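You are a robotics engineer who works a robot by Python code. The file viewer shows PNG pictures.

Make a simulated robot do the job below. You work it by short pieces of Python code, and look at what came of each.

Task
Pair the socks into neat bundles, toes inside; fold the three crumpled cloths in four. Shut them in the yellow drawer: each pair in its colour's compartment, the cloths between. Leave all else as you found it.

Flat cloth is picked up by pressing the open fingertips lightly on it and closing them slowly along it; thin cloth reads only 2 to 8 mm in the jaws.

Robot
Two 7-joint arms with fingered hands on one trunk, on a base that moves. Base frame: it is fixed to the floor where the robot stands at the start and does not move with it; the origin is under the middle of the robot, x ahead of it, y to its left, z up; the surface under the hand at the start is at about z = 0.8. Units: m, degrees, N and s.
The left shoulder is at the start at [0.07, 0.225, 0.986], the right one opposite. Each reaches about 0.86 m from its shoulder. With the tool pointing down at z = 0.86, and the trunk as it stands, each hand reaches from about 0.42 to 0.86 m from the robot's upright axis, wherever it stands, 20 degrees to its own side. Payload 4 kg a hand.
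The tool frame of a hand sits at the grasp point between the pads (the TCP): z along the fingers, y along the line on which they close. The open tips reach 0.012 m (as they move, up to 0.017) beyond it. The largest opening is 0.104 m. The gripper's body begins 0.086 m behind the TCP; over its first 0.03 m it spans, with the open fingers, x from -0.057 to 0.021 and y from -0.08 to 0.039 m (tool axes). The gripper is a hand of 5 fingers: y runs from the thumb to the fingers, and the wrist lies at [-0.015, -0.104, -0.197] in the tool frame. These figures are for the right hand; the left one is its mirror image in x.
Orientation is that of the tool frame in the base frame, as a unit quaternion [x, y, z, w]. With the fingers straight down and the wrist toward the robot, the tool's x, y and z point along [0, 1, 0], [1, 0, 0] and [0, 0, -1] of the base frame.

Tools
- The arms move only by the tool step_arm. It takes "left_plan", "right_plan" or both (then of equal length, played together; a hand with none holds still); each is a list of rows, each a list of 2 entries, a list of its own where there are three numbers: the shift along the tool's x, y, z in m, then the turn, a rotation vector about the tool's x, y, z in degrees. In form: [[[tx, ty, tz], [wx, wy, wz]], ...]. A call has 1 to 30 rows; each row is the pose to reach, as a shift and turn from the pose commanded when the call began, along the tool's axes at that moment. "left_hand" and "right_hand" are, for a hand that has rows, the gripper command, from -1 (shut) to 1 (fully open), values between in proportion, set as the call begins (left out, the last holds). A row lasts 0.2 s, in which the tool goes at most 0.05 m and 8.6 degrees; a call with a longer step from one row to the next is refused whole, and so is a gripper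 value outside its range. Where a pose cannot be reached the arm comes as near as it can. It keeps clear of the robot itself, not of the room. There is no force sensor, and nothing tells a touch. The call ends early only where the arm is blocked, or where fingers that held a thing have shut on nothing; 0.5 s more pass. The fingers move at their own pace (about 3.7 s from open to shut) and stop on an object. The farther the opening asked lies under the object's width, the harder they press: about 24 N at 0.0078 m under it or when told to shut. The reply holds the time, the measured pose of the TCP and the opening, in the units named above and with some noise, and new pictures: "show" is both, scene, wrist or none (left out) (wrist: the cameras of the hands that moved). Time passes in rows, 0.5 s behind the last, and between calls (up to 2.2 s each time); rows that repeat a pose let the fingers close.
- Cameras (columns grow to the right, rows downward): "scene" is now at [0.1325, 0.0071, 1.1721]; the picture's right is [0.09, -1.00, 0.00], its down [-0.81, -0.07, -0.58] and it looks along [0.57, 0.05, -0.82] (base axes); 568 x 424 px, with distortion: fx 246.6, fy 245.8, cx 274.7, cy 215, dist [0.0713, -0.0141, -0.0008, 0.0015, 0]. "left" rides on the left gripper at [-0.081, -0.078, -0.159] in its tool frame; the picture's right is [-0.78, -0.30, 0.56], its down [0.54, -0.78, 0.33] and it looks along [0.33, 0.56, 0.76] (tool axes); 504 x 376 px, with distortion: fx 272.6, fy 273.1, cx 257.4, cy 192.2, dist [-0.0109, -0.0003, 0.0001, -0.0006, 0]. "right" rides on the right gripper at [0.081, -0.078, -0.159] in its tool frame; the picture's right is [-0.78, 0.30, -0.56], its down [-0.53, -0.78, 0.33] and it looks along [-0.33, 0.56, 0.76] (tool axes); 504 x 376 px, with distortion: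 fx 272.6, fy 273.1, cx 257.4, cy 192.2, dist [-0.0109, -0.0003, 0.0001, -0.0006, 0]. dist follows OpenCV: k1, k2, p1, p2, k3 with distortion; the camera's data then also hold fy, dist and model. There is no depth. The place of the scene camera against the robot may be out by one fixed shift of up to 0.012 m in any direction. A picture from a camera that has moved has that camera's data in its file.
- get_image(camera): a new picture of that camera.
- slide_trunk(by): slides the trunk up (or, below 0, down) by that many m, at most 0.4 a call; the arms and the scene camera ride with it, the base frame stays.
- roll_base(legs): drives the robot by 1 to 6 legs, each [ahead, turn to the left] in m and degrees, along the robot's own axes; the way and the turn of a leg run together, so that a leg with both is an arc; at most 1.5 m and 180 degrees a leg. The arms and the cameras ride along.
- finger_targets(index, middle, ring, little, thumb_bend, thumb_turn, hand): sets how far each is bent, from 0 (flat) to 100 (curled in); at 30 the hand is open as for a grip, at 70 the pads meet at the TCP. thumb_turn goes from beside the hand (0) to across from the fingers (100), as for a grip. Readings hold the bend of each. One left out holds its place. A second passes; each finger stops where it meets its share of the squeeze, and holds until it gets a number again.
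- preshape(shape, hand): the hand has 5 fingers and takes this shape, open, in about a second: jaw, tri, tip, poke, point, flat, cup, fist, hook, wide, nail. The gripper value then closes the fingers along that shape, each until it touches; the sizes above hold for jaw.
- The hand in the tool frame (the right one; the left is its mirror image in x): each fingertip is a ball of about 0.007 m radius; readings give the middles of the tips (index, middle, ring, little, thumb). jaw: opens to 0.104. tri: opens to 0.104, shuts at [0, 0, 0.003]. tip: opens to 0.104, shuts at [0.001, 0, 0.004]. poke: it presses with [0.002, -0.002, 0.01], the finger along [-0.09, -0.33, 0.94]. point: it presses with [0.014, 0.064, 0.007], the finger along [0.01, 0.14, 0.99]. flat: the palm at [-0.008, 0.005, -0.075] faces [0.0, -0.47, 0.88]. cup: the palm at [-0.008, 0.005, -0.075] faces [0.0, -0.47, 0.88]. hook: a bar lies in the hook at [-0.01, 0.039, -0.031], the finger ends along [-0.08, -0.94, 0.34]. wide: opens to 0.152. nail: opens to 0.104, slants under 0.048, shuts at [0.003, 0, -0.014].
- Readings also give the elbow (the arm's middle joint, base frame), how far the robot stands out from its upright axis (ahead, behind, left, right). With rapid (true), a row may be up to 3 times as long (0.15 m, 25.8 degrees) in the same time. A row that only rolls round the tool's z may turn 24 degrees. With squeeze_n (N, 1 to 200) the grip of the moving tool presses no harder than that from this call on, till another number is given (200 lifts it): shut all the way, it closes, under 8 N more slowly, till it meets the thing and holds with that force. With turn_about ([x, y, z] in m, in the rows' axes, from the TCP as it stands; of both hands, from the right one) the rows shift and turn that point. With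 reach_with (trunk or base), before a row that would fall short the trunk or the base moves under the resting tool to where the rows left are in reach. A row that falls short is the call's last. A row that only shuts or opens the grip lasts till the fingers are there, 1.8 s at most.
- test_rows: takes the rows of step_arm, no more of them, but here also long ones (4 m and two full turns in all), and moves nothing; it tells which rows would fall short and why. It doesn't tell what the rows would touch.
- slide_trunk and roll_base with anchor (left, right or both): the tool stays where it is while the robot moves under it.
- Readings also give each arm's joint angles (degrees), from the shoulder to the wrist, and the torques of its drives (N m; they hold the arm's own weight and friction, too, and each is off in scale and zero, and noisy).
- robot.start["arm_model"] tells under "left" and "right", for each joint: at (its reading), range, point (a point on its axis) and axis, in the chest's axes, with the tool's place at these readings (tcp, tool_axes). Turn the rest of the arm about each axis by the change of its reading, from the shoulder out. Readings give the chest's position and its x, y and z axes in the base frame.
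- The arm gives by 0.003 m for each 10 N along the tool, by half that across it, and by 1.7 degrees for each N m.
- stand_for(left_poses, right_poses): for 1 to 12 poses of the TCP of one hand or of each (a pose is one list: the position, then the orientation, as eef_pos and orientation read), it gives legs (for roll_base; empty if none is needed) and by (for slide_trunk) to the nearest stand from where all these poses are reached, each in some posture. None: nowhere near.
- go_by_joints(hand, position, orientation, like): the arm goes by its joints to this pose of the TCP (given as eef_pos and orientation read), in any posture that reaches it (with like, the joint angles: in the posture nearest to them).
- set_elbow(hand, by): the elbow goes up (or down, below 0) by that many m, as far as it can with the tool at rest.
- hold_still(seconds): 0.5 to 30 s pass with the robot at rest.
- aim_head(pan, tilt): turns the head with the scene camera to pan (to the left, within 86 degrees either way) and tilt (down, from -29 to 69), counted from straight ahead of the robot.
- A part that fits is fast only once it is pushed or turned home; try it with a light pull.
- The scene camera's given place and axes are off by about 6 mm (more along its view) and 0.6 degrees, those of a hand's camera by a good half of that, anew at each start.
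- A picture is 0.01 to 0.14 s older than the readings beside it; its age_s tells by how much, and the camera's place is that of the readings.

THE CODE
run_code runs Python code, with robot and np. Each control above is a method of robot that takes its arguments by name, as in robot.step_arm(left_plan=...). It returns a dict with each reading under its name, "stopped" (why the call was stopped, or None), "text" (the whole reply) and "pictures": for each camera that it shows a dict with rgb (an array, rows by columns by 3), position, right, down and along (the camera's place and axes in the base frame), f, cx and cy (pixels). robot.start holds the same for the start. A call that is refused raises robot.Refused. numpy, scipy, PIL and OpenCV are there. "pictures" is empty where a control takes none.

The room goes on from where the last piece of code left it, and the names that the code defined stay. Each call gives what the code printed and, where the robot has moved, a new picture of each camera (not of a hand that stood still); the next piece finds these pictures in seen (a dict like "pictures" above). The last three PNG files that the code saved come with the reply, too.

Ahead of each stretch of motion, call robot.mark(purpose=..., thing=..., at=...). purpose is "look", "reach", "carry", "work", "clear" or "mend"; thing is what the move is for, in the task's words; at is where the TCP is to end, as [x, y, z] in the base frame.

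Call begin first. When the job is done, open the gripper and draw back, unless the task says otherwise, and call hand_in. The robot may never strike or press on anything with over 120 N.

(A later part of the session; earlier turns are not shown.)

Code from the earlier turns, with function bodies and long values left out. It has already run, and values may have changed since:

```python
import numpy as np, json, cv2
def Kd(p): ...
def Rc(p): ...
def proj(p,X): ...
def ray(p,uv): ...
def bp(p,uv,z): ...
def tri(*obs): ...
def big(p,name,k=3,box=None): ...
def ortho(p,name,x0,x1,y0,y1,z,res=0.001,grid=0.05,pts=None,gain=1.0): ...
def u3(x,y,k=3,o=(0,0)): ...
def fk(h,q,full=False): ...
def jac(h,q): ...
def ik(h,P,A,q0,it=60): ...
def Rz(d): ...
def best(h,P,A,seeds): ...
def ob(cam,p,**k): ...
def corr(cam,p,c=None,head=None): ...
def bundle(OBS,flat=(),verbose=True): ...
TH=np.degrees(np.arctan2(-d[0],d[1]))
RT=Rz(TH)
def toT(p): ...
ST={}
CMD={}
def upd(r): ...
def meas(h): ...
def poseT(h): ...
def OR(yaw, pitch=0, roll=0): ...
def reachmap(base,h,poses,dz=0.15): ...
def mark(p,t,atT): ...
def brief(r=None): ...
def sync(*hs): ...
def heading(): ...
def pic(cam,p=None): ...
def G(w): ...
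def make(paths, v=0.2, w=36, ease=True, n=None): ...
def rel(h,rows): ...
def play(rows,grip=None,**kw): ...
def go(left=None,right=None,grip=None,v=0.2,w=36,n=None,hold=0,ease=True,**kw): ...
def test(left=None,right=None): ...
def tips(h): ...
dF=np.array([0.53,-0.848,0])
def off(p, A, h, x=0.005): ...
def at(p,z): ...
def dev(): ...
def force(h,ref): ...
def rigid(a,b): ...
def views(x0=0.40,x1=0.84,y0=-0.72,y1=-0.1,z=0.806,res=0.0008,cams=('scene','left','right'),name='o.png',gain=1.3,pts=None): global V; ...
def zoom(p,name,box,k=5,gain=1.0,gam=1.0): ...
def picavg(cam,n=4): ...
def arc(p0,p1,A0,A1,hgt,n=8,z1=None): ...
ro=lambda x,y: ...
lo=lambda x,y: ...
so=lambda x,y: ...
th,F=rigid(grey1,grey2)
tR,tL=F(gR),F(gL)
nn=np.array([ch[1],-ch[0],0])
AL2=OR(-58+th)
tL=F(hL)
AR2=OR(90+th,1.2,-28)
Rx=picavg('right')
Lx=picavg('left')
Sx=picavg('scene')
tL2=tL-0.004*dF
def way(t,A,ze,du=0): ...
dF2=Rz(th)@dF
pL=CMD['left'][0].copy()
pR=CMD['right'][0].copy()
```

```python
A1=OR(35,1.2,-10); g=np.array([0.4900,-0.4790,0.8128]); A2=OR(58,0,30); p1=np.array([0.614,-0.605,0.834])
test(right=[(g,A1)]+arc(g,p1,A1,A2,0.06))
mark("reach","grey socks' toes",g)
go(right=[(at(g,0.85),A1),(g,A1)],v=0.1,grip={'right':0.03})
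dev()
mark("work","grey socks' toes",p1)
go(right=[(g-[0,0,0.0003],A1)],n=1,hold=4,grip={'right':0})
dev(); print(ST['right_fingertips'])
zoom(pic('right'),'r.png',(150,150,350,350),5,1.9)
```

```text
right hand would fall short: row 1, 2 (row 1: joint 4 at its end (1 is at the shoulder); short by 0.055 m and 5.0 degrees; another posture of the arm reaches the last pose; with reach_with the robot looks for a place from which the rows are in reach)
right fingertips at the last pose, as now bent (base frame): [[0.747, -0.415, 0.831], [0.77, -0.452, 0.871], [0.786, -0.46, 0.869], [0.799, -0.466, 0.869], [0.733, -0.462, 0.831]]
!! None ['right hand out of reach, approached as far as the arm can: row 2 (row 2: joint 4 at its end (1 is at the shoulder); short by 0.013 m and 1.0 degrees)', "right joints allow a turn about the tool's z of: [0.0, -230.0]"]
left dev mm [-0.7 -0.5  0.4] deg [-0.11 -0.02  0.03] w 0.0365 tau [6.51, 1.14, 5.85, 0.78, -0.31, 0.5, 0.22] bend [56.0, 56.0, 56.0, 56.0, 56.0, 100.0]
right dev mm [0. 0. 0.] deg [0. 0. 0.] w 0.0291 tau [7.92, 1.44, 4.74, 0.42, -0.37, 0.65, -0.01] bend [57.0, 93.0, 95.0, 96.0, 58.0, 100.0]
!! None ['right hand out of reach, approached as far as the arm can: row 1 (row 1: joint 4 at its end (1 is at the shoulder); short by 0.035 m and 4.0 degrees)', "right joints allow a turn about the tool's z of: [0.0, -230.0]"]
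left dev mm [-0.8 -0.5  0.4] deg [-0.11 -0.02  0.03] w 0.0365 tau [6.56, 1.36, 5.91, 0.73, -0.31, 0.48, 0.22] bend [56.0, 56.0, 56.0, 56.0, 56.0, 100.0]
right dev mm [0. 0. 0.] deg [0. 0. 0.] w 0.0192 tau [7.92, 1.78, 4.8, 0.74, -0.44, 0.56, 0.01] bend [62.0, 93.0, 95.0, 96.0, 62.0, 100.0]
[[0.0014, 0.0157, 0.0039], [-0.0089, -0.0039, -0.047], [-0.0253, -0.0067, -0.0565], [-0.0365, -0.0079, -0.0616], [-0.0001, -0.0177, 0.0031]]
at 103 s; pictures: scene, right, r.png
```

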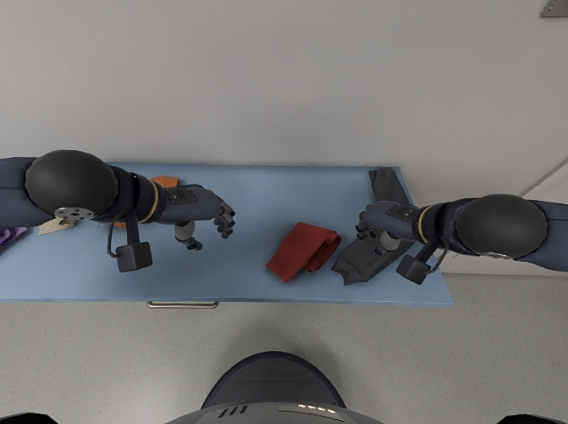

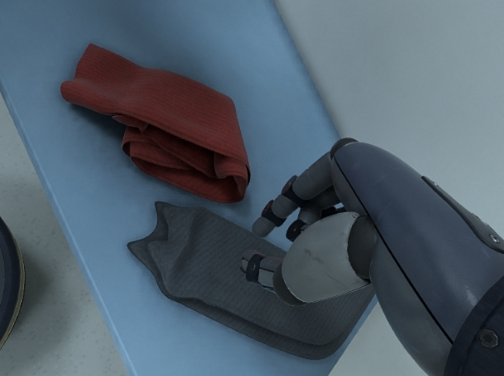

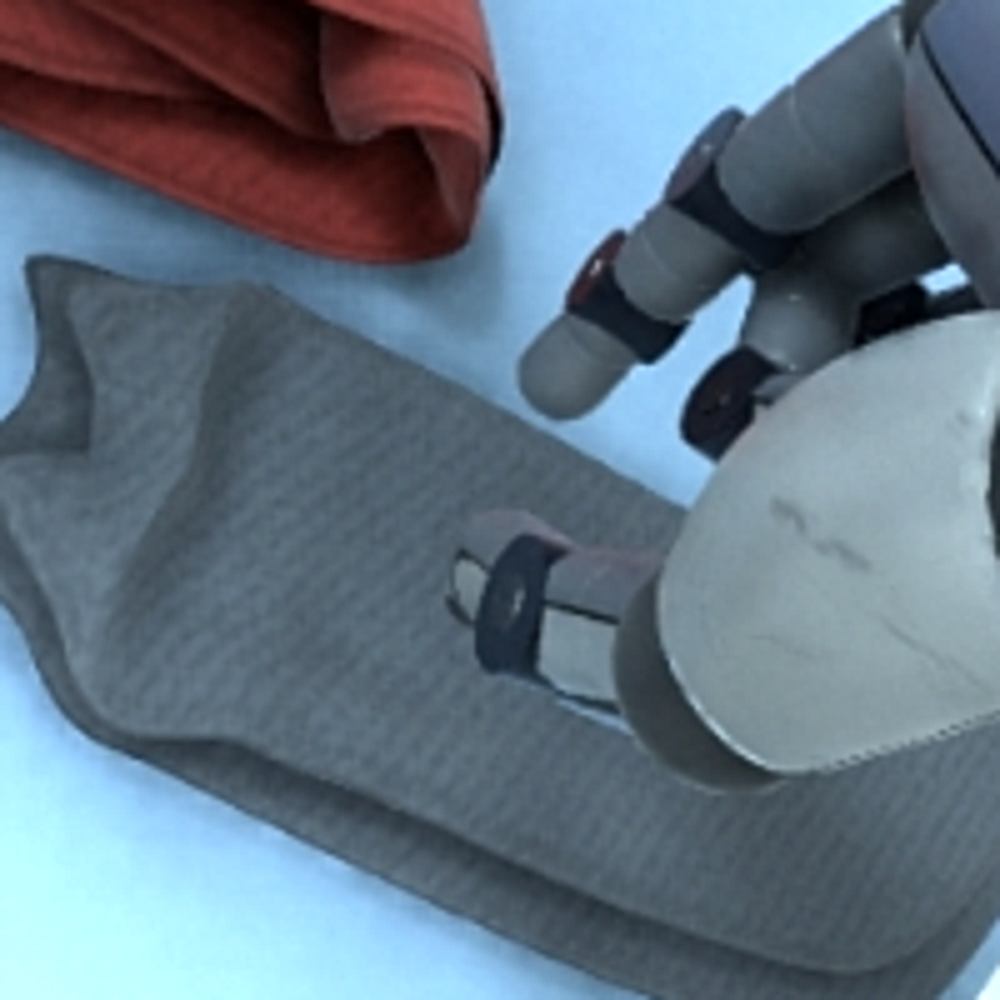

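```python
class Short(Exception): pass
_play=play
def play(rows,grip=None,check=True,**kw):
    if check:
        N=len(next(iter(rows.values()))); idx=sorted(set(np.linspace(0,N-1,min(N,30)).round().astype(int)))
        t=robot.test_rows(**{h+'_plan':rel(h,[rows[h][i] for i in idx]) for h in rows})['text']
        if 'every row is in reach' not in t: raise Short(t)
    r=_play(rows,grip,**kw)
    if r['stopped'] or 'short' in r['text']: raise Short('move ended early')
    return r
def chest():
    return RT.T@np.array(ST['chest position']),heading()-TH
def simpath(h,way,dz=0,base=None,q0=None):
    c,hd=chest()
    if base is not None: c=np.array([base[0],base[1],c[2]]); hd=base[2]
    q=np.array(q0 if q0 is not None else ST[h+'_joint angles'],float); out=[]
    for p,A in way:
        q,e=ik(h,Rz(-hd)@(np.array(p)-c-[0,0,dz]),Rz(-hd)@A,q,150); out.append((round(e*1000),q.round().astype(int).tolist()))
    return out
brief()
ARc=OR(90,1.2,-28)
for dz in(0,0.05,0.1): print(dz,simpath('right',[(at(g,0.85),A1),(g,A1),(p1,A2),((0.79,-0.625,0.812),ARc)],dz))
```

```text
left [ 0.4992 -0.2005  0.9204] ypr [-55.    0.1  -0. ] w 0.0365 q [81, 64, -85, 140, 70, -57, 25]
right [ 0.5156 -0.5083  0.8782] ypr [35.6 -0.1 -2.7] w 0.0192 q [82, 74, -96, 144, 49, -56, 45]
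t 102.4 stopped None
0 [(31, [38, 57, -57, 142, 38, -79, 36]), (18, [19, 53, -47, 142, 25, -77, 30]), (0, [40, 55, -39, 81, 109, -82, -36]), (0, [47, 43, -37, 66, 92, -66, -97])]
0.05 [(11, [46, 61, -81, 142, 20, -68, 49]), (0, [40, 61, -84, 140, 10, -66, 52]), (0, [61, 60, -81, 77, 129, -66, -49]), (0, [59, 48, -71, 61, 117, -50, -108])]
0.1 [(0, [59, 59, -107, 138, 6, -63, 64]), (0, [55, 57, -108, 133, 0, -60, 67]), (0, [71, 56, -106, 70, 146, -58, -63]), (0, [64, 44, -90, 53, 138, -43, -122])]
at 103 s; pictures: none, as the robot has not moved
```

```python
mark("reach","grey socks' toes",g)
r=upd(robot.slide_trunk(by=0.1,anchor='both')); sync(); brief()
go(right=[(at(g,0.85),A1),(g,A1)],v=0.1,grip={'right':0.03})
dev()
mark("work","grey socks' toes",p1)
go(right=[(g-[0,0,0.0003],A1)],n=1,hold=4,grip={'right':0})
dev(); print(ST['right_fingertips'])
zoom(pic('right'),'r.png',(150,150,350,350),5,1.9)
```

```text
left [ 0.4995 -0.2007  0.9196] ypr [-55.    0.1  -0. ] w 0.0365 q [68, 62, -93, 136, 50, -48, 27]
right [ 0.5155 -0.5084  0.8776] ypr [35.8 -0.1 -2.7] w 0.0 q [69, 69, -105, 136, 26, -48, 54]
t 105.1 stopped None
left dev mm [-0.3  0.2  0.4] deg [0. 0. 0.] w 0.0365 tau [6.63, 2.26, 5.78, 2.87, -0.29, 0.44, 0.22] bend [56.0, 56.0, 56.0, 56.0, 56.0, 100.0]
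right dev mm [-0.1  0.5  1.3] deg [ 0.21 -0.24  0.12] w 0.032 tau [8.14, 4.01, 3.03, 3.27, -0.37, 0.25, 0.03] bend [57.0, 93.0, 95.0, 96.0, 57.0, 100.0]
left dev mm [-0.4  0.2  0.6] deg [0. 0. 0.] w 0.0365 tau [6.83, 2.4, 5.75, 2.83, -0.28, 0.47, 0.22] bend [56.0, 56.0, 56.0, 56.0, 56.0, 100.0]
right dev mm [-0.2  0.3  2. ] deg [ 0.24 -0.4   0.13] w 0.0 tau [7.01, 4.1, 2.53, 2.28, -0.31, 0.04, 0.0] bend [67.0, 100.0, 100.0, 100.0, 70.0, 100.0]
[[0.0004, 0.0056, 0.0053], [-0.0082, -0.0033, -0.058], [-0.0246, -0.0056, -0.0652], [-0.0374, -0.0064, -0.0699], [-0.0017, -0.0105, 0.0046]]
at 110 s; pictures: scene, right, r.png
```

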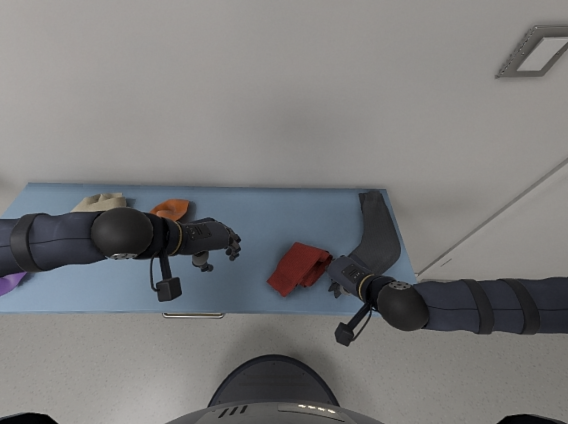

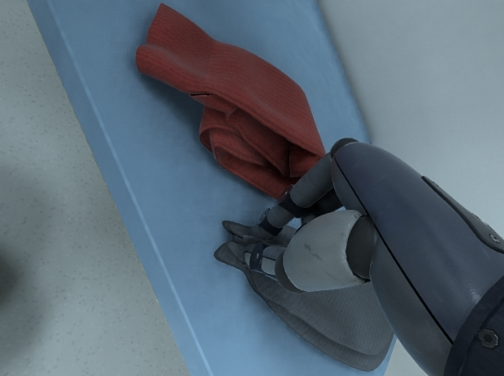

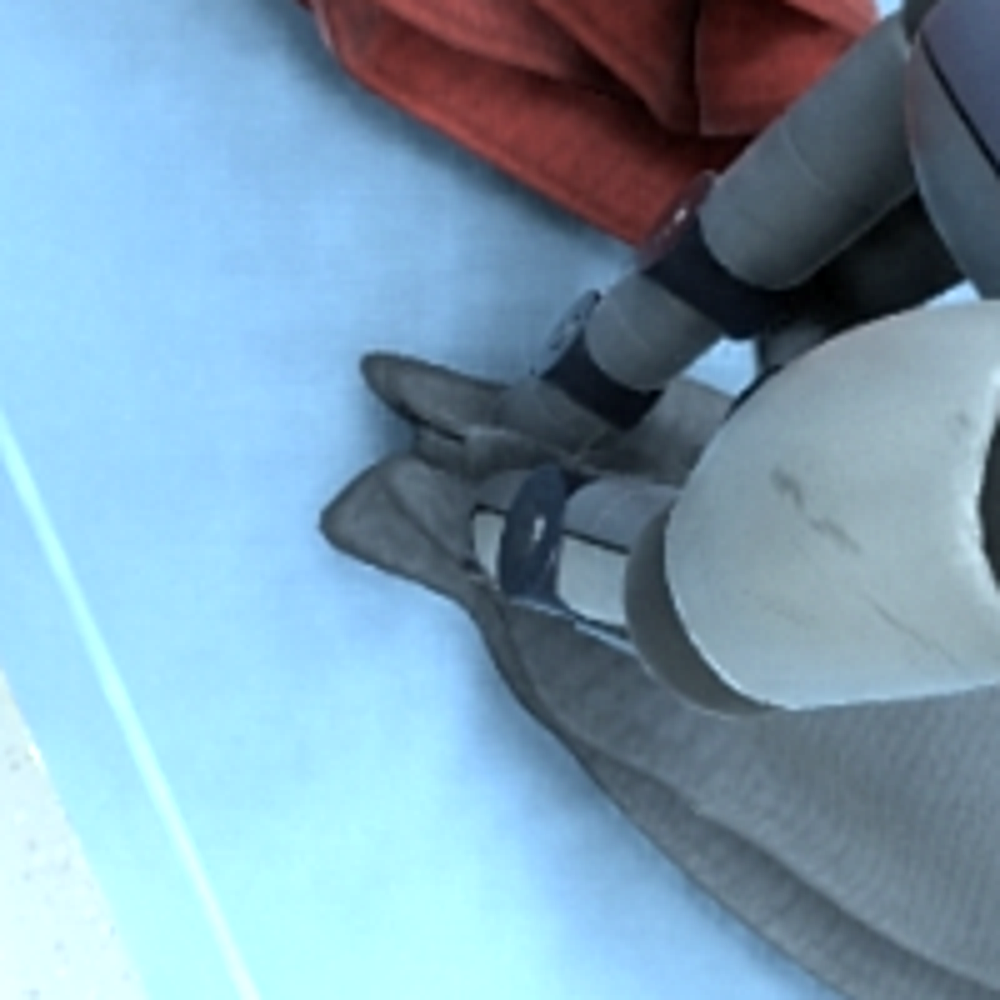

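```python
go(right=arc(CMD['right'][0],p1,A1,A2,0.06),v=0.08)
zoom(pic('right'),'r.png',(100,126,400,376),4,1.9); zoom(picavg('scene'),'s.png',(300,180,430,310),7,1.7); zoom(picavg('left'),'l.png',(200,0,380,100),7,2)
```

```text
at 114 s; pictures: scene, right, r.png, s.png, l.png
```

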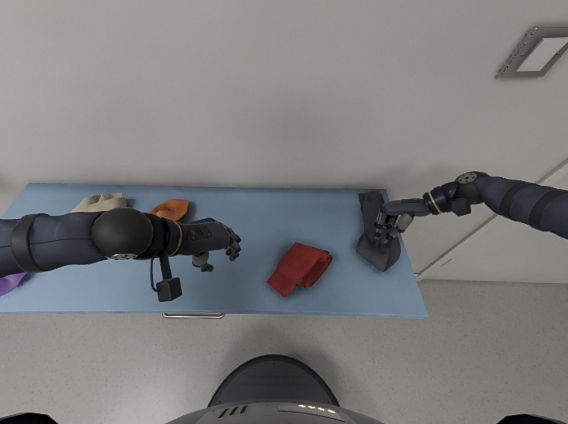

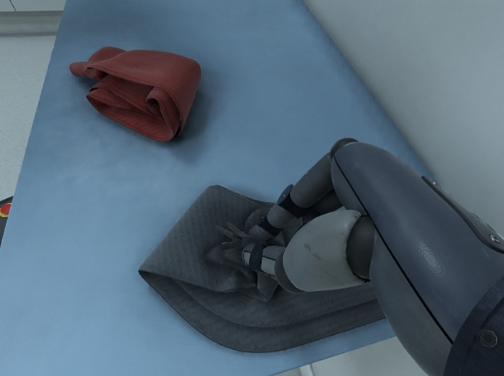

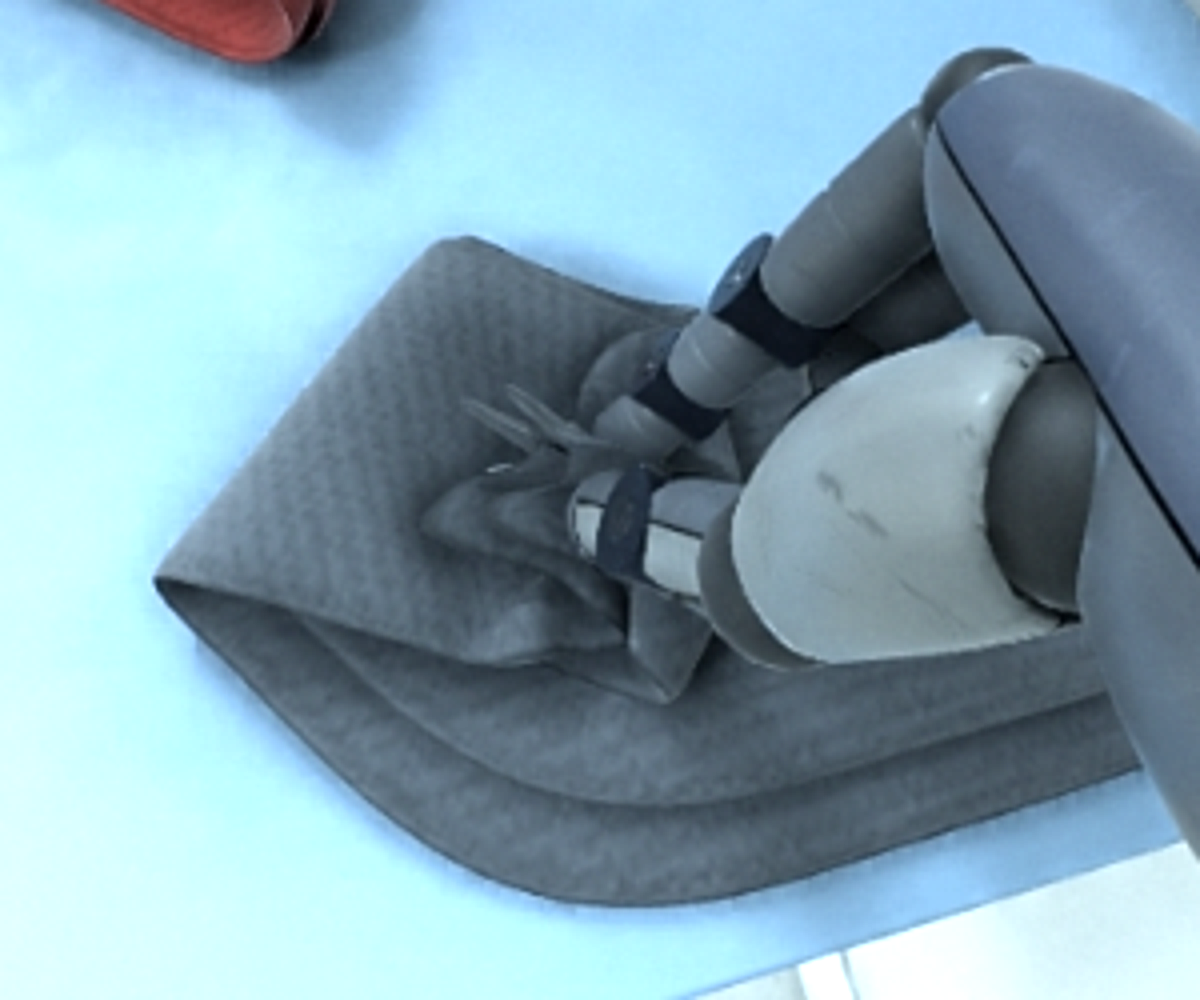

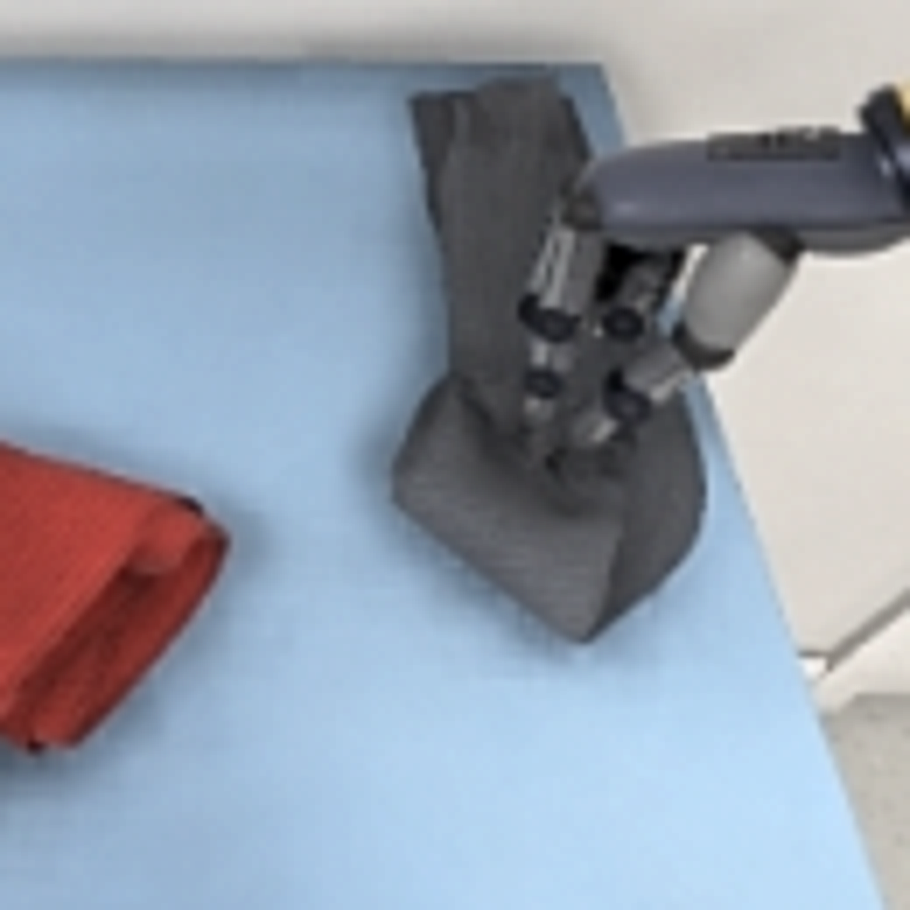

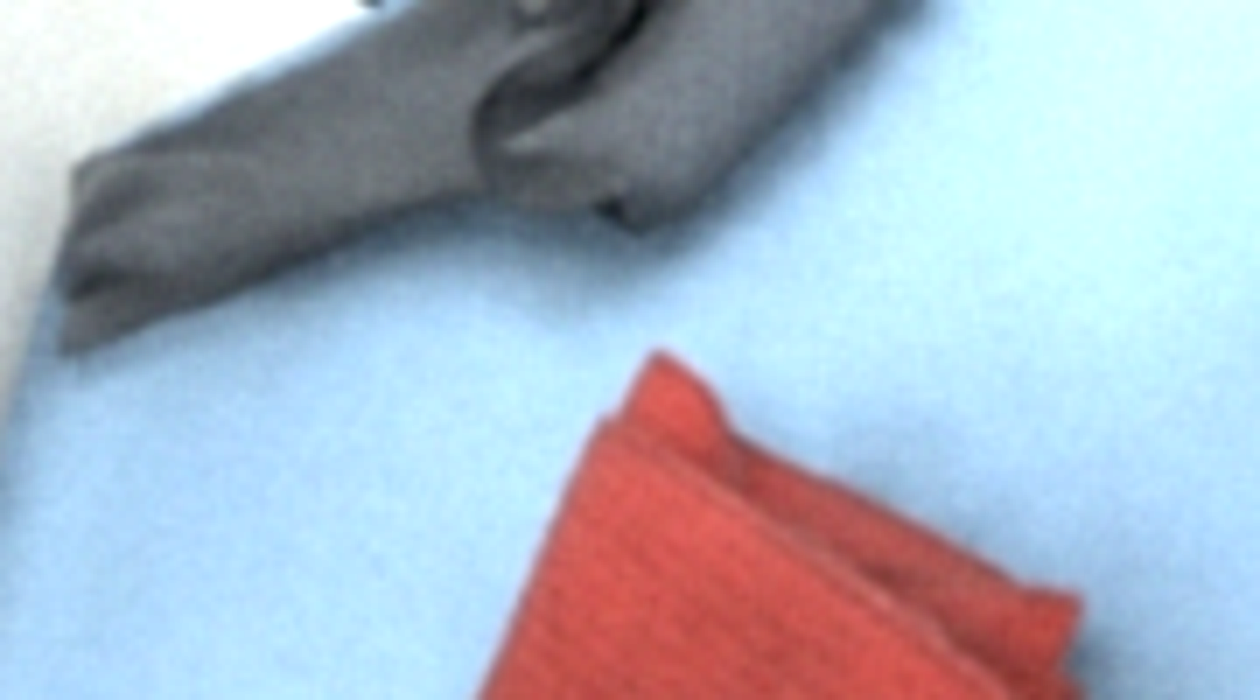

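```python
cd=np.array([0.858,-0.513,0])
mark("clear","grey socks' toes",(0.68,-0.62,0.89))
go(right=[(p1+0.006*cd+[0,0,0.004],A2)],n=6,ease=False,grip={'right':0.045})
mark("reach","grey socks' cuffs",(0.775,-0.626,0.86))
go(right=[(p1+0.025*cd+[0,0,0.04],OR(60,0,22)),((0.71,-0.625,0.885),OR(78,0,-8)),((0.77,-0.626,0.865),OR(90,1,-28))],v=0.12,w=36)
views(0.50,0.84,-0.72,-0.5,0.81,0.0005,cams=('scene','right'),gain=1.6)
zoom(picavg('right'),'r.png',(0,0,330,376),3,1.9); zoom(picavg('left'),'l.png',(200,0,380,100),7,2)
```

```text
at 118 s; pictures: scene, right, o.png, r.png, l.png
```

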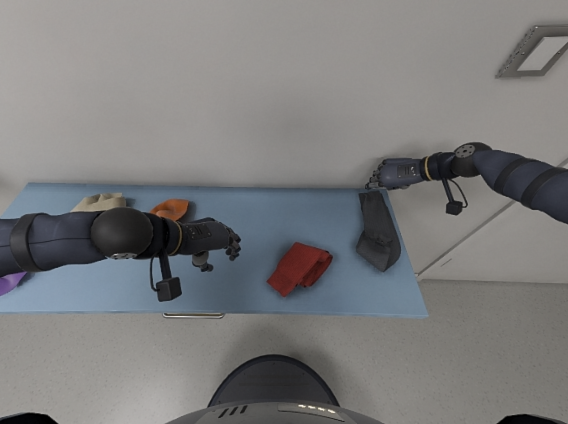

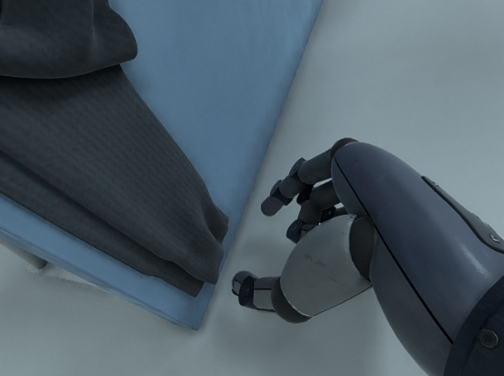

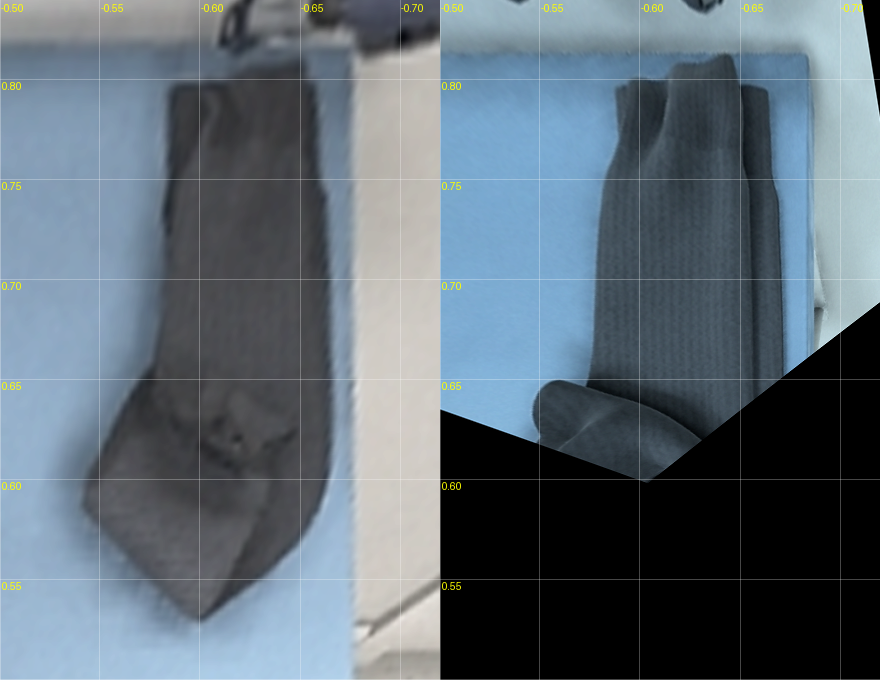

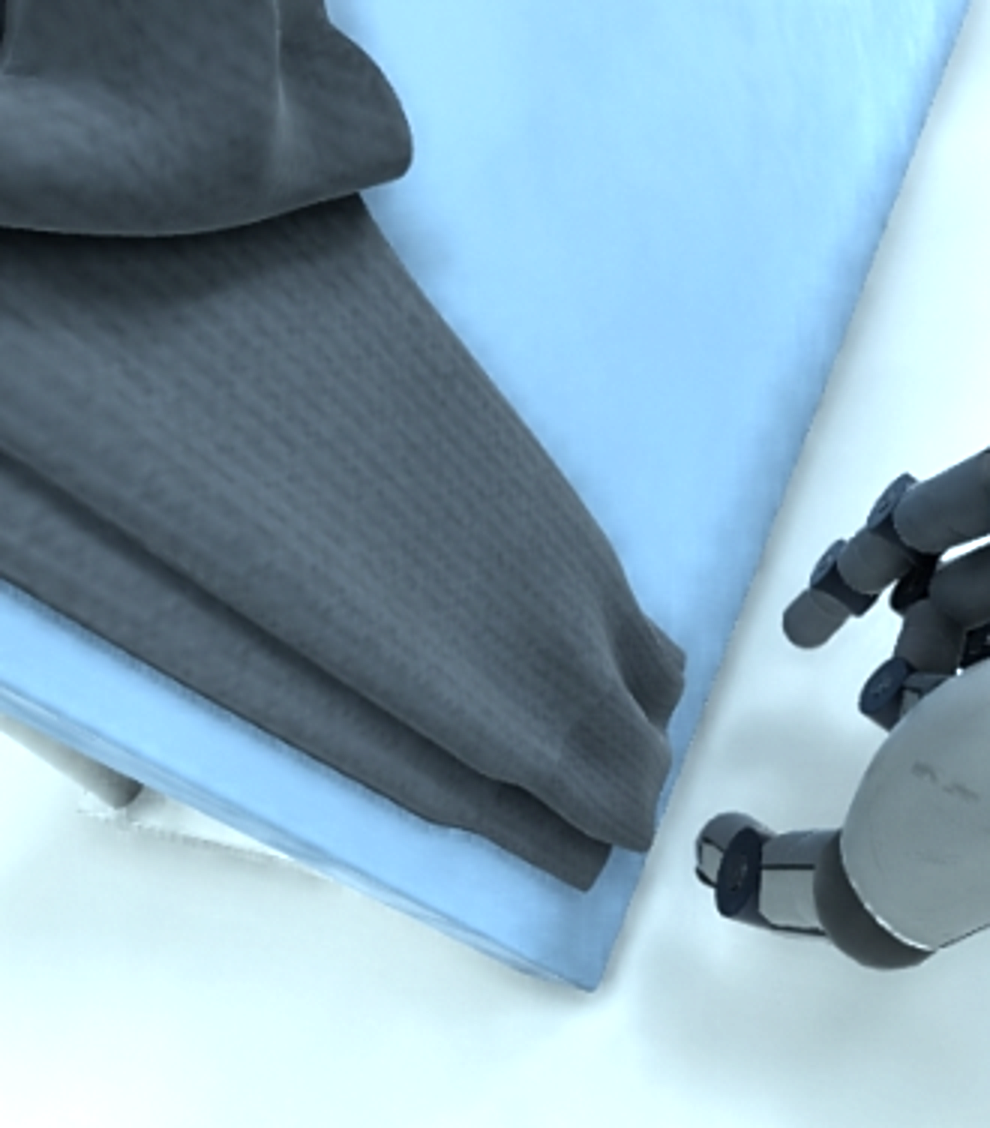

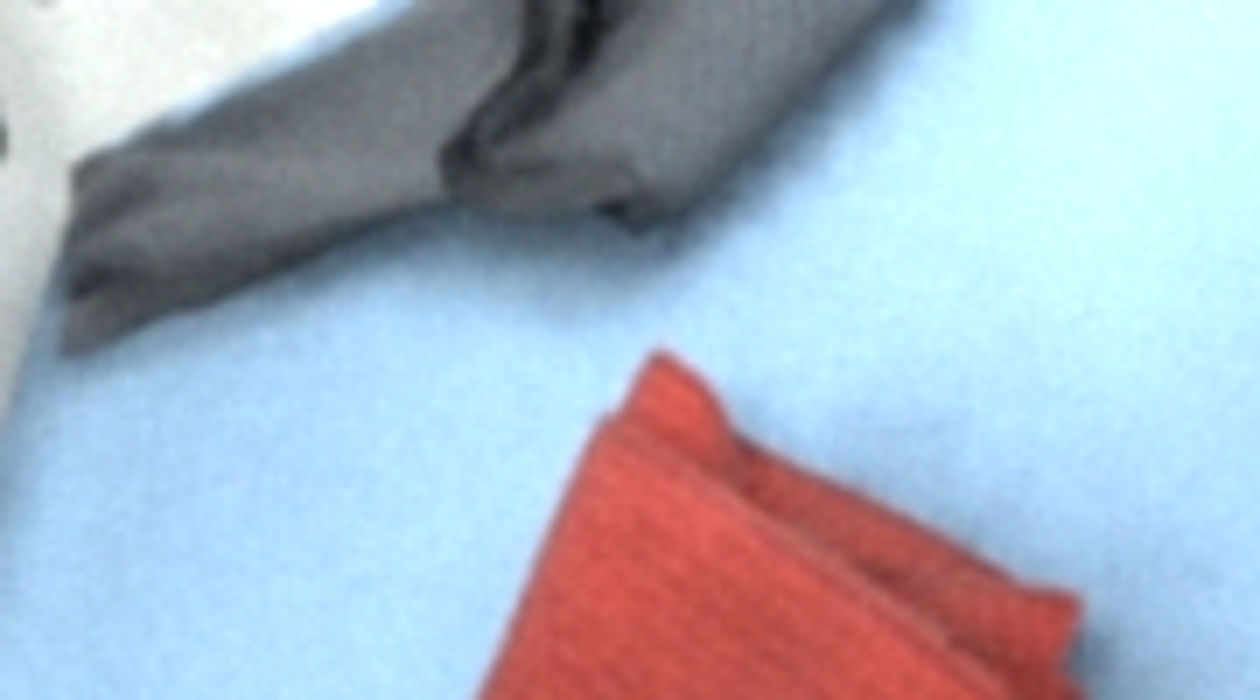

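```python
A1=OR(90,1.5,-28); g=np.array([0.7895,-0.6255,0.8122]); A2=OR(58,0,-58); p1=np.array([0.562,-0.568,0.848])
test(right=[(g,A1)]+arc(g,p1,A1,A2,0.085))
go(right=[(at(g,0.84),A1),(g,A1)],v=0.07,grip={'right':0.037})
dev()
mark("work","grey socks' cuffs",p1)
go(right=[(g-[0,0,0.0003],A1)],n=1,hold=5,grip={'right':0},squeeze_n=10)
dev(); print(ST['right_fingertips'])
zoom(picavg('right'),'r.png',(130,150,330,350),5,1.9)
```

```text
every row is in reach
right fingertips at the last pose, as now bent (base frame): [[0.694, -0.387, 0.847], [0.647, -0.408, 0.88], [0.648, -0.411, 0.9], [0.648, -0.412, 0.912], [0.676, -0.444, 0.847]]
left dev mm [-0.2  0.1  0.6] deg [0. 0. 0.] w 0.0365 tau [6.6, 2.66, 5.73, 2.81, -0.31, 0.5, 0.22] bend [56.0, 56.0, 56.0, 56.0, 56.0, 100.0]
right dev mm [-0.2 -0.1  2. ] deg [ 0.15 -0.08 -0.2 ] w 0.0342 tau [15.86, 4.81, 4.39, 0.28, 0.51, 0.2, 0.13] bend [55.0, 93.0, 95.0, 96.0, 57.0, 100.0]
left dev mm [-0.3  0.2  0.6] deg [0. 0. 0.] w 0.0365 tau [6.7, 2.35, 5.84, 2.78, -0.3, 0.47, 0.2] bend [56.0, 56.0, 56.0, 56.0, 56.0, 100.0]
right dev mm [-0.1 -0.1  2.4] deg [ 0.15 -0.08 -0.2 ] w 0.0 tau [14.22, 3.94, 3.76, -0.18, 0.39, 0.03, 0.09] bend [70.0, 100.0, 100.0, 100.0, 70.0, 100.0]
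[[0.0043, 0.0022, 0.0043], [-0.0088, -0.0023, -0.0593], [-0.0249, -0.0052, -0.0657], [-0.0366, -0.0058, -0.0705], [-0.006, -0.0101, 0.003]]
at 123 s; pictures: scene, right, r.png
```

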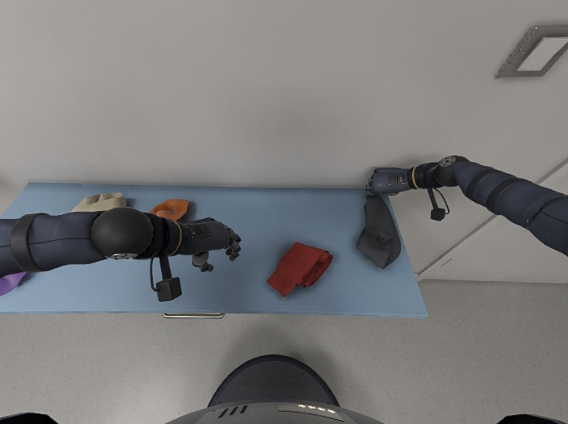

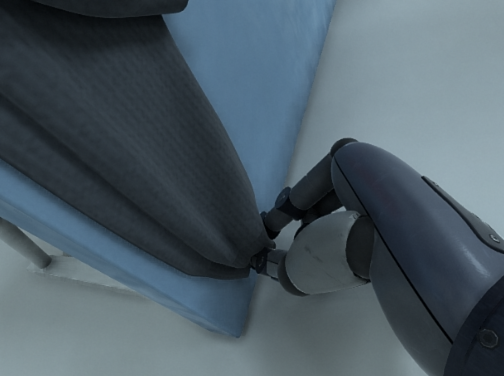

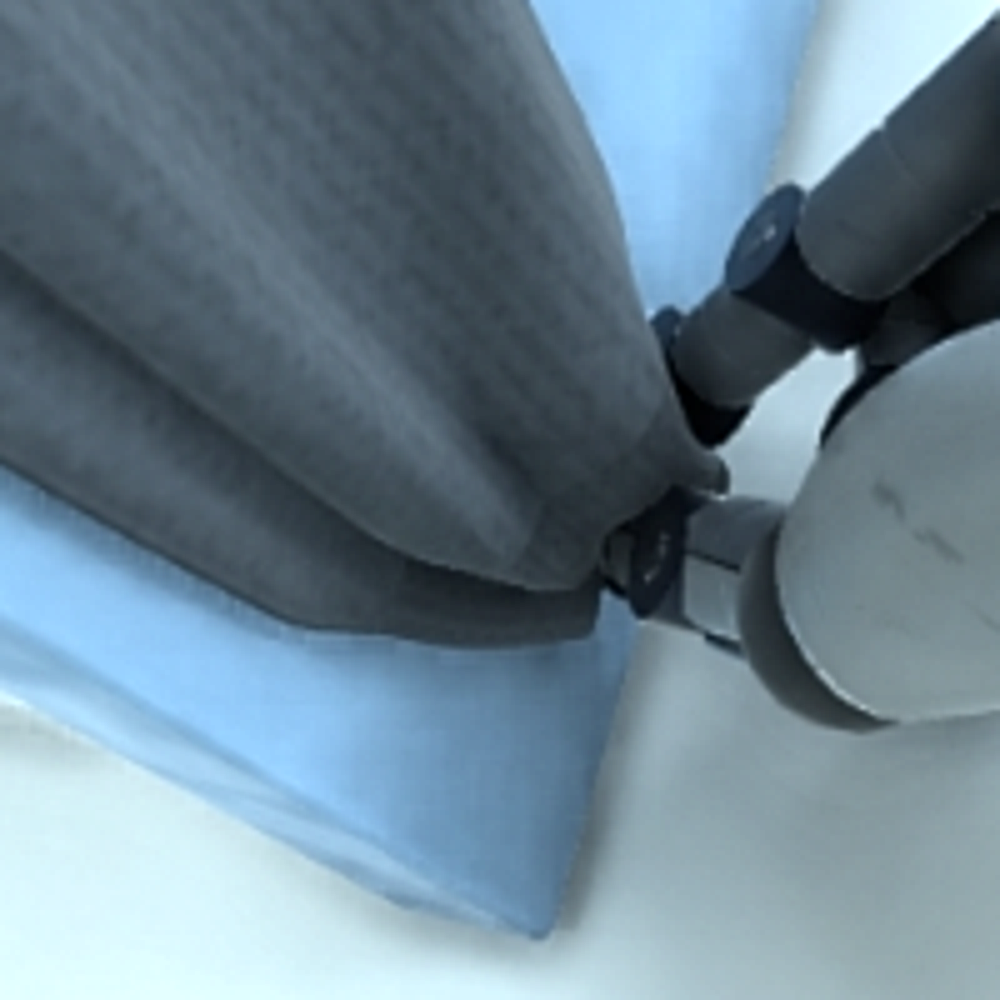

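```python
wr=arc(CMD['right'][0],p1,A1,A2,0.085)
go(right=wr[:2],v=0.07)
print(ST['right_fingertips'])
zoom(picavg('right'),'r.png',(30,100,330,376),4,1.9); zoom(picavg('left'),'l.png',(170,0,350,100),7,2);zoom(picavg('scene'),'s.png',(320,150,450,290),7,1.7)
```

```text
[[0.0043, 0.0022, 0.0043], [-0.0088, -0.0023, -0.0593], [-0.0246, -0.0042, -0.065], [-0.0364, -0.006, -0.0709], [-0.006, -0.0101, 0.003]]
at 125 s; pictures: scene, right, r.png, l.png, s.png
```

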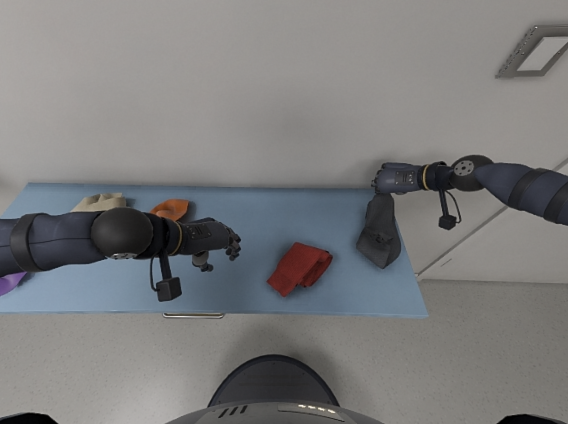

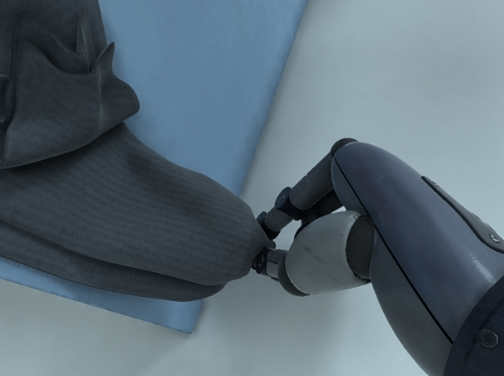

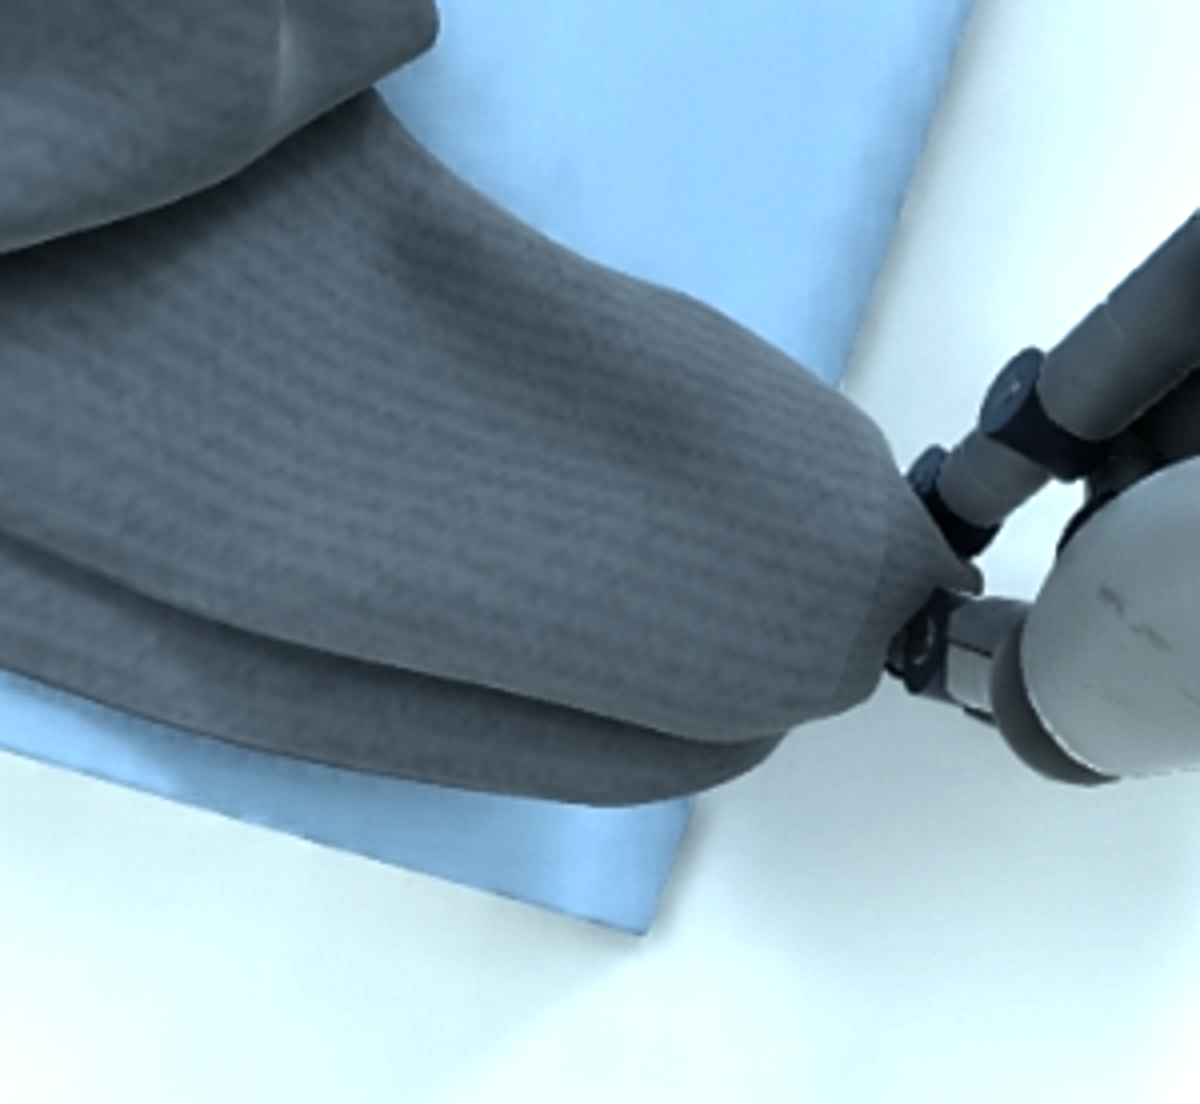

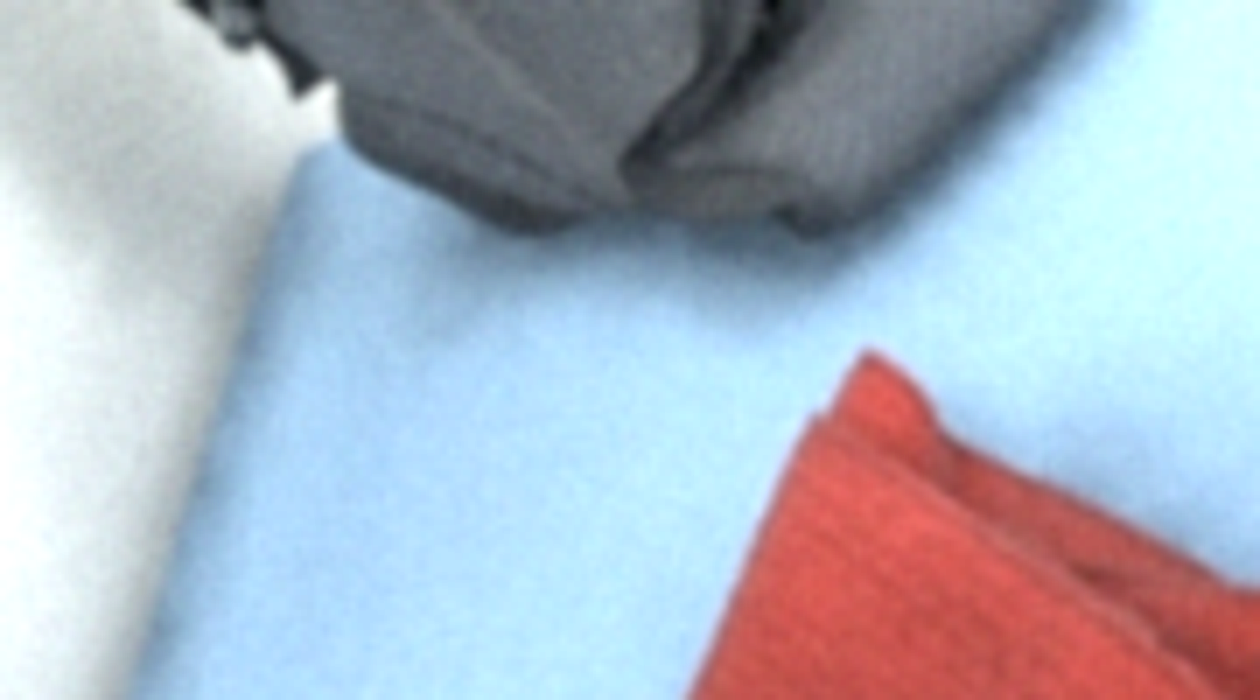

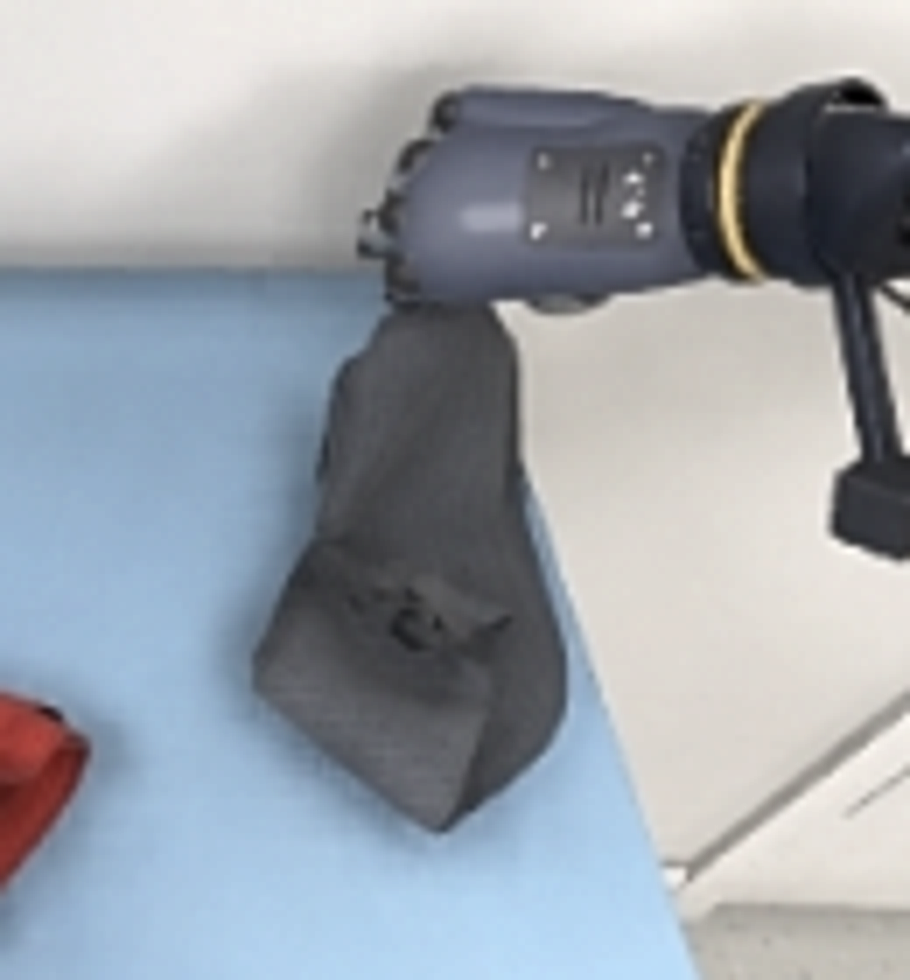

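```python
go(right=wr[2:],v=0.09)
print(ST['right_fingertips'])
zoom(picavg('right'),'r.png',(100,100,400,376),4,1.9); zoom(picavg('left'),'l.png',(220,0,400,100),7,2);zoom(picavg('scene'),'s.png',(310,190,440,310),7,1.7)
```

```text
[[0.0044, 0.0011, 0.0049], [-0.0088, -0.0023, -0.0593], [-0.0246, -0.0042, -0.065], [-0.0364, -0.006, -0.0709], [-0.006, -0.0101, 0.003]]
at 128 s; pictures: scene, right, r.png, l.png, s.png
```

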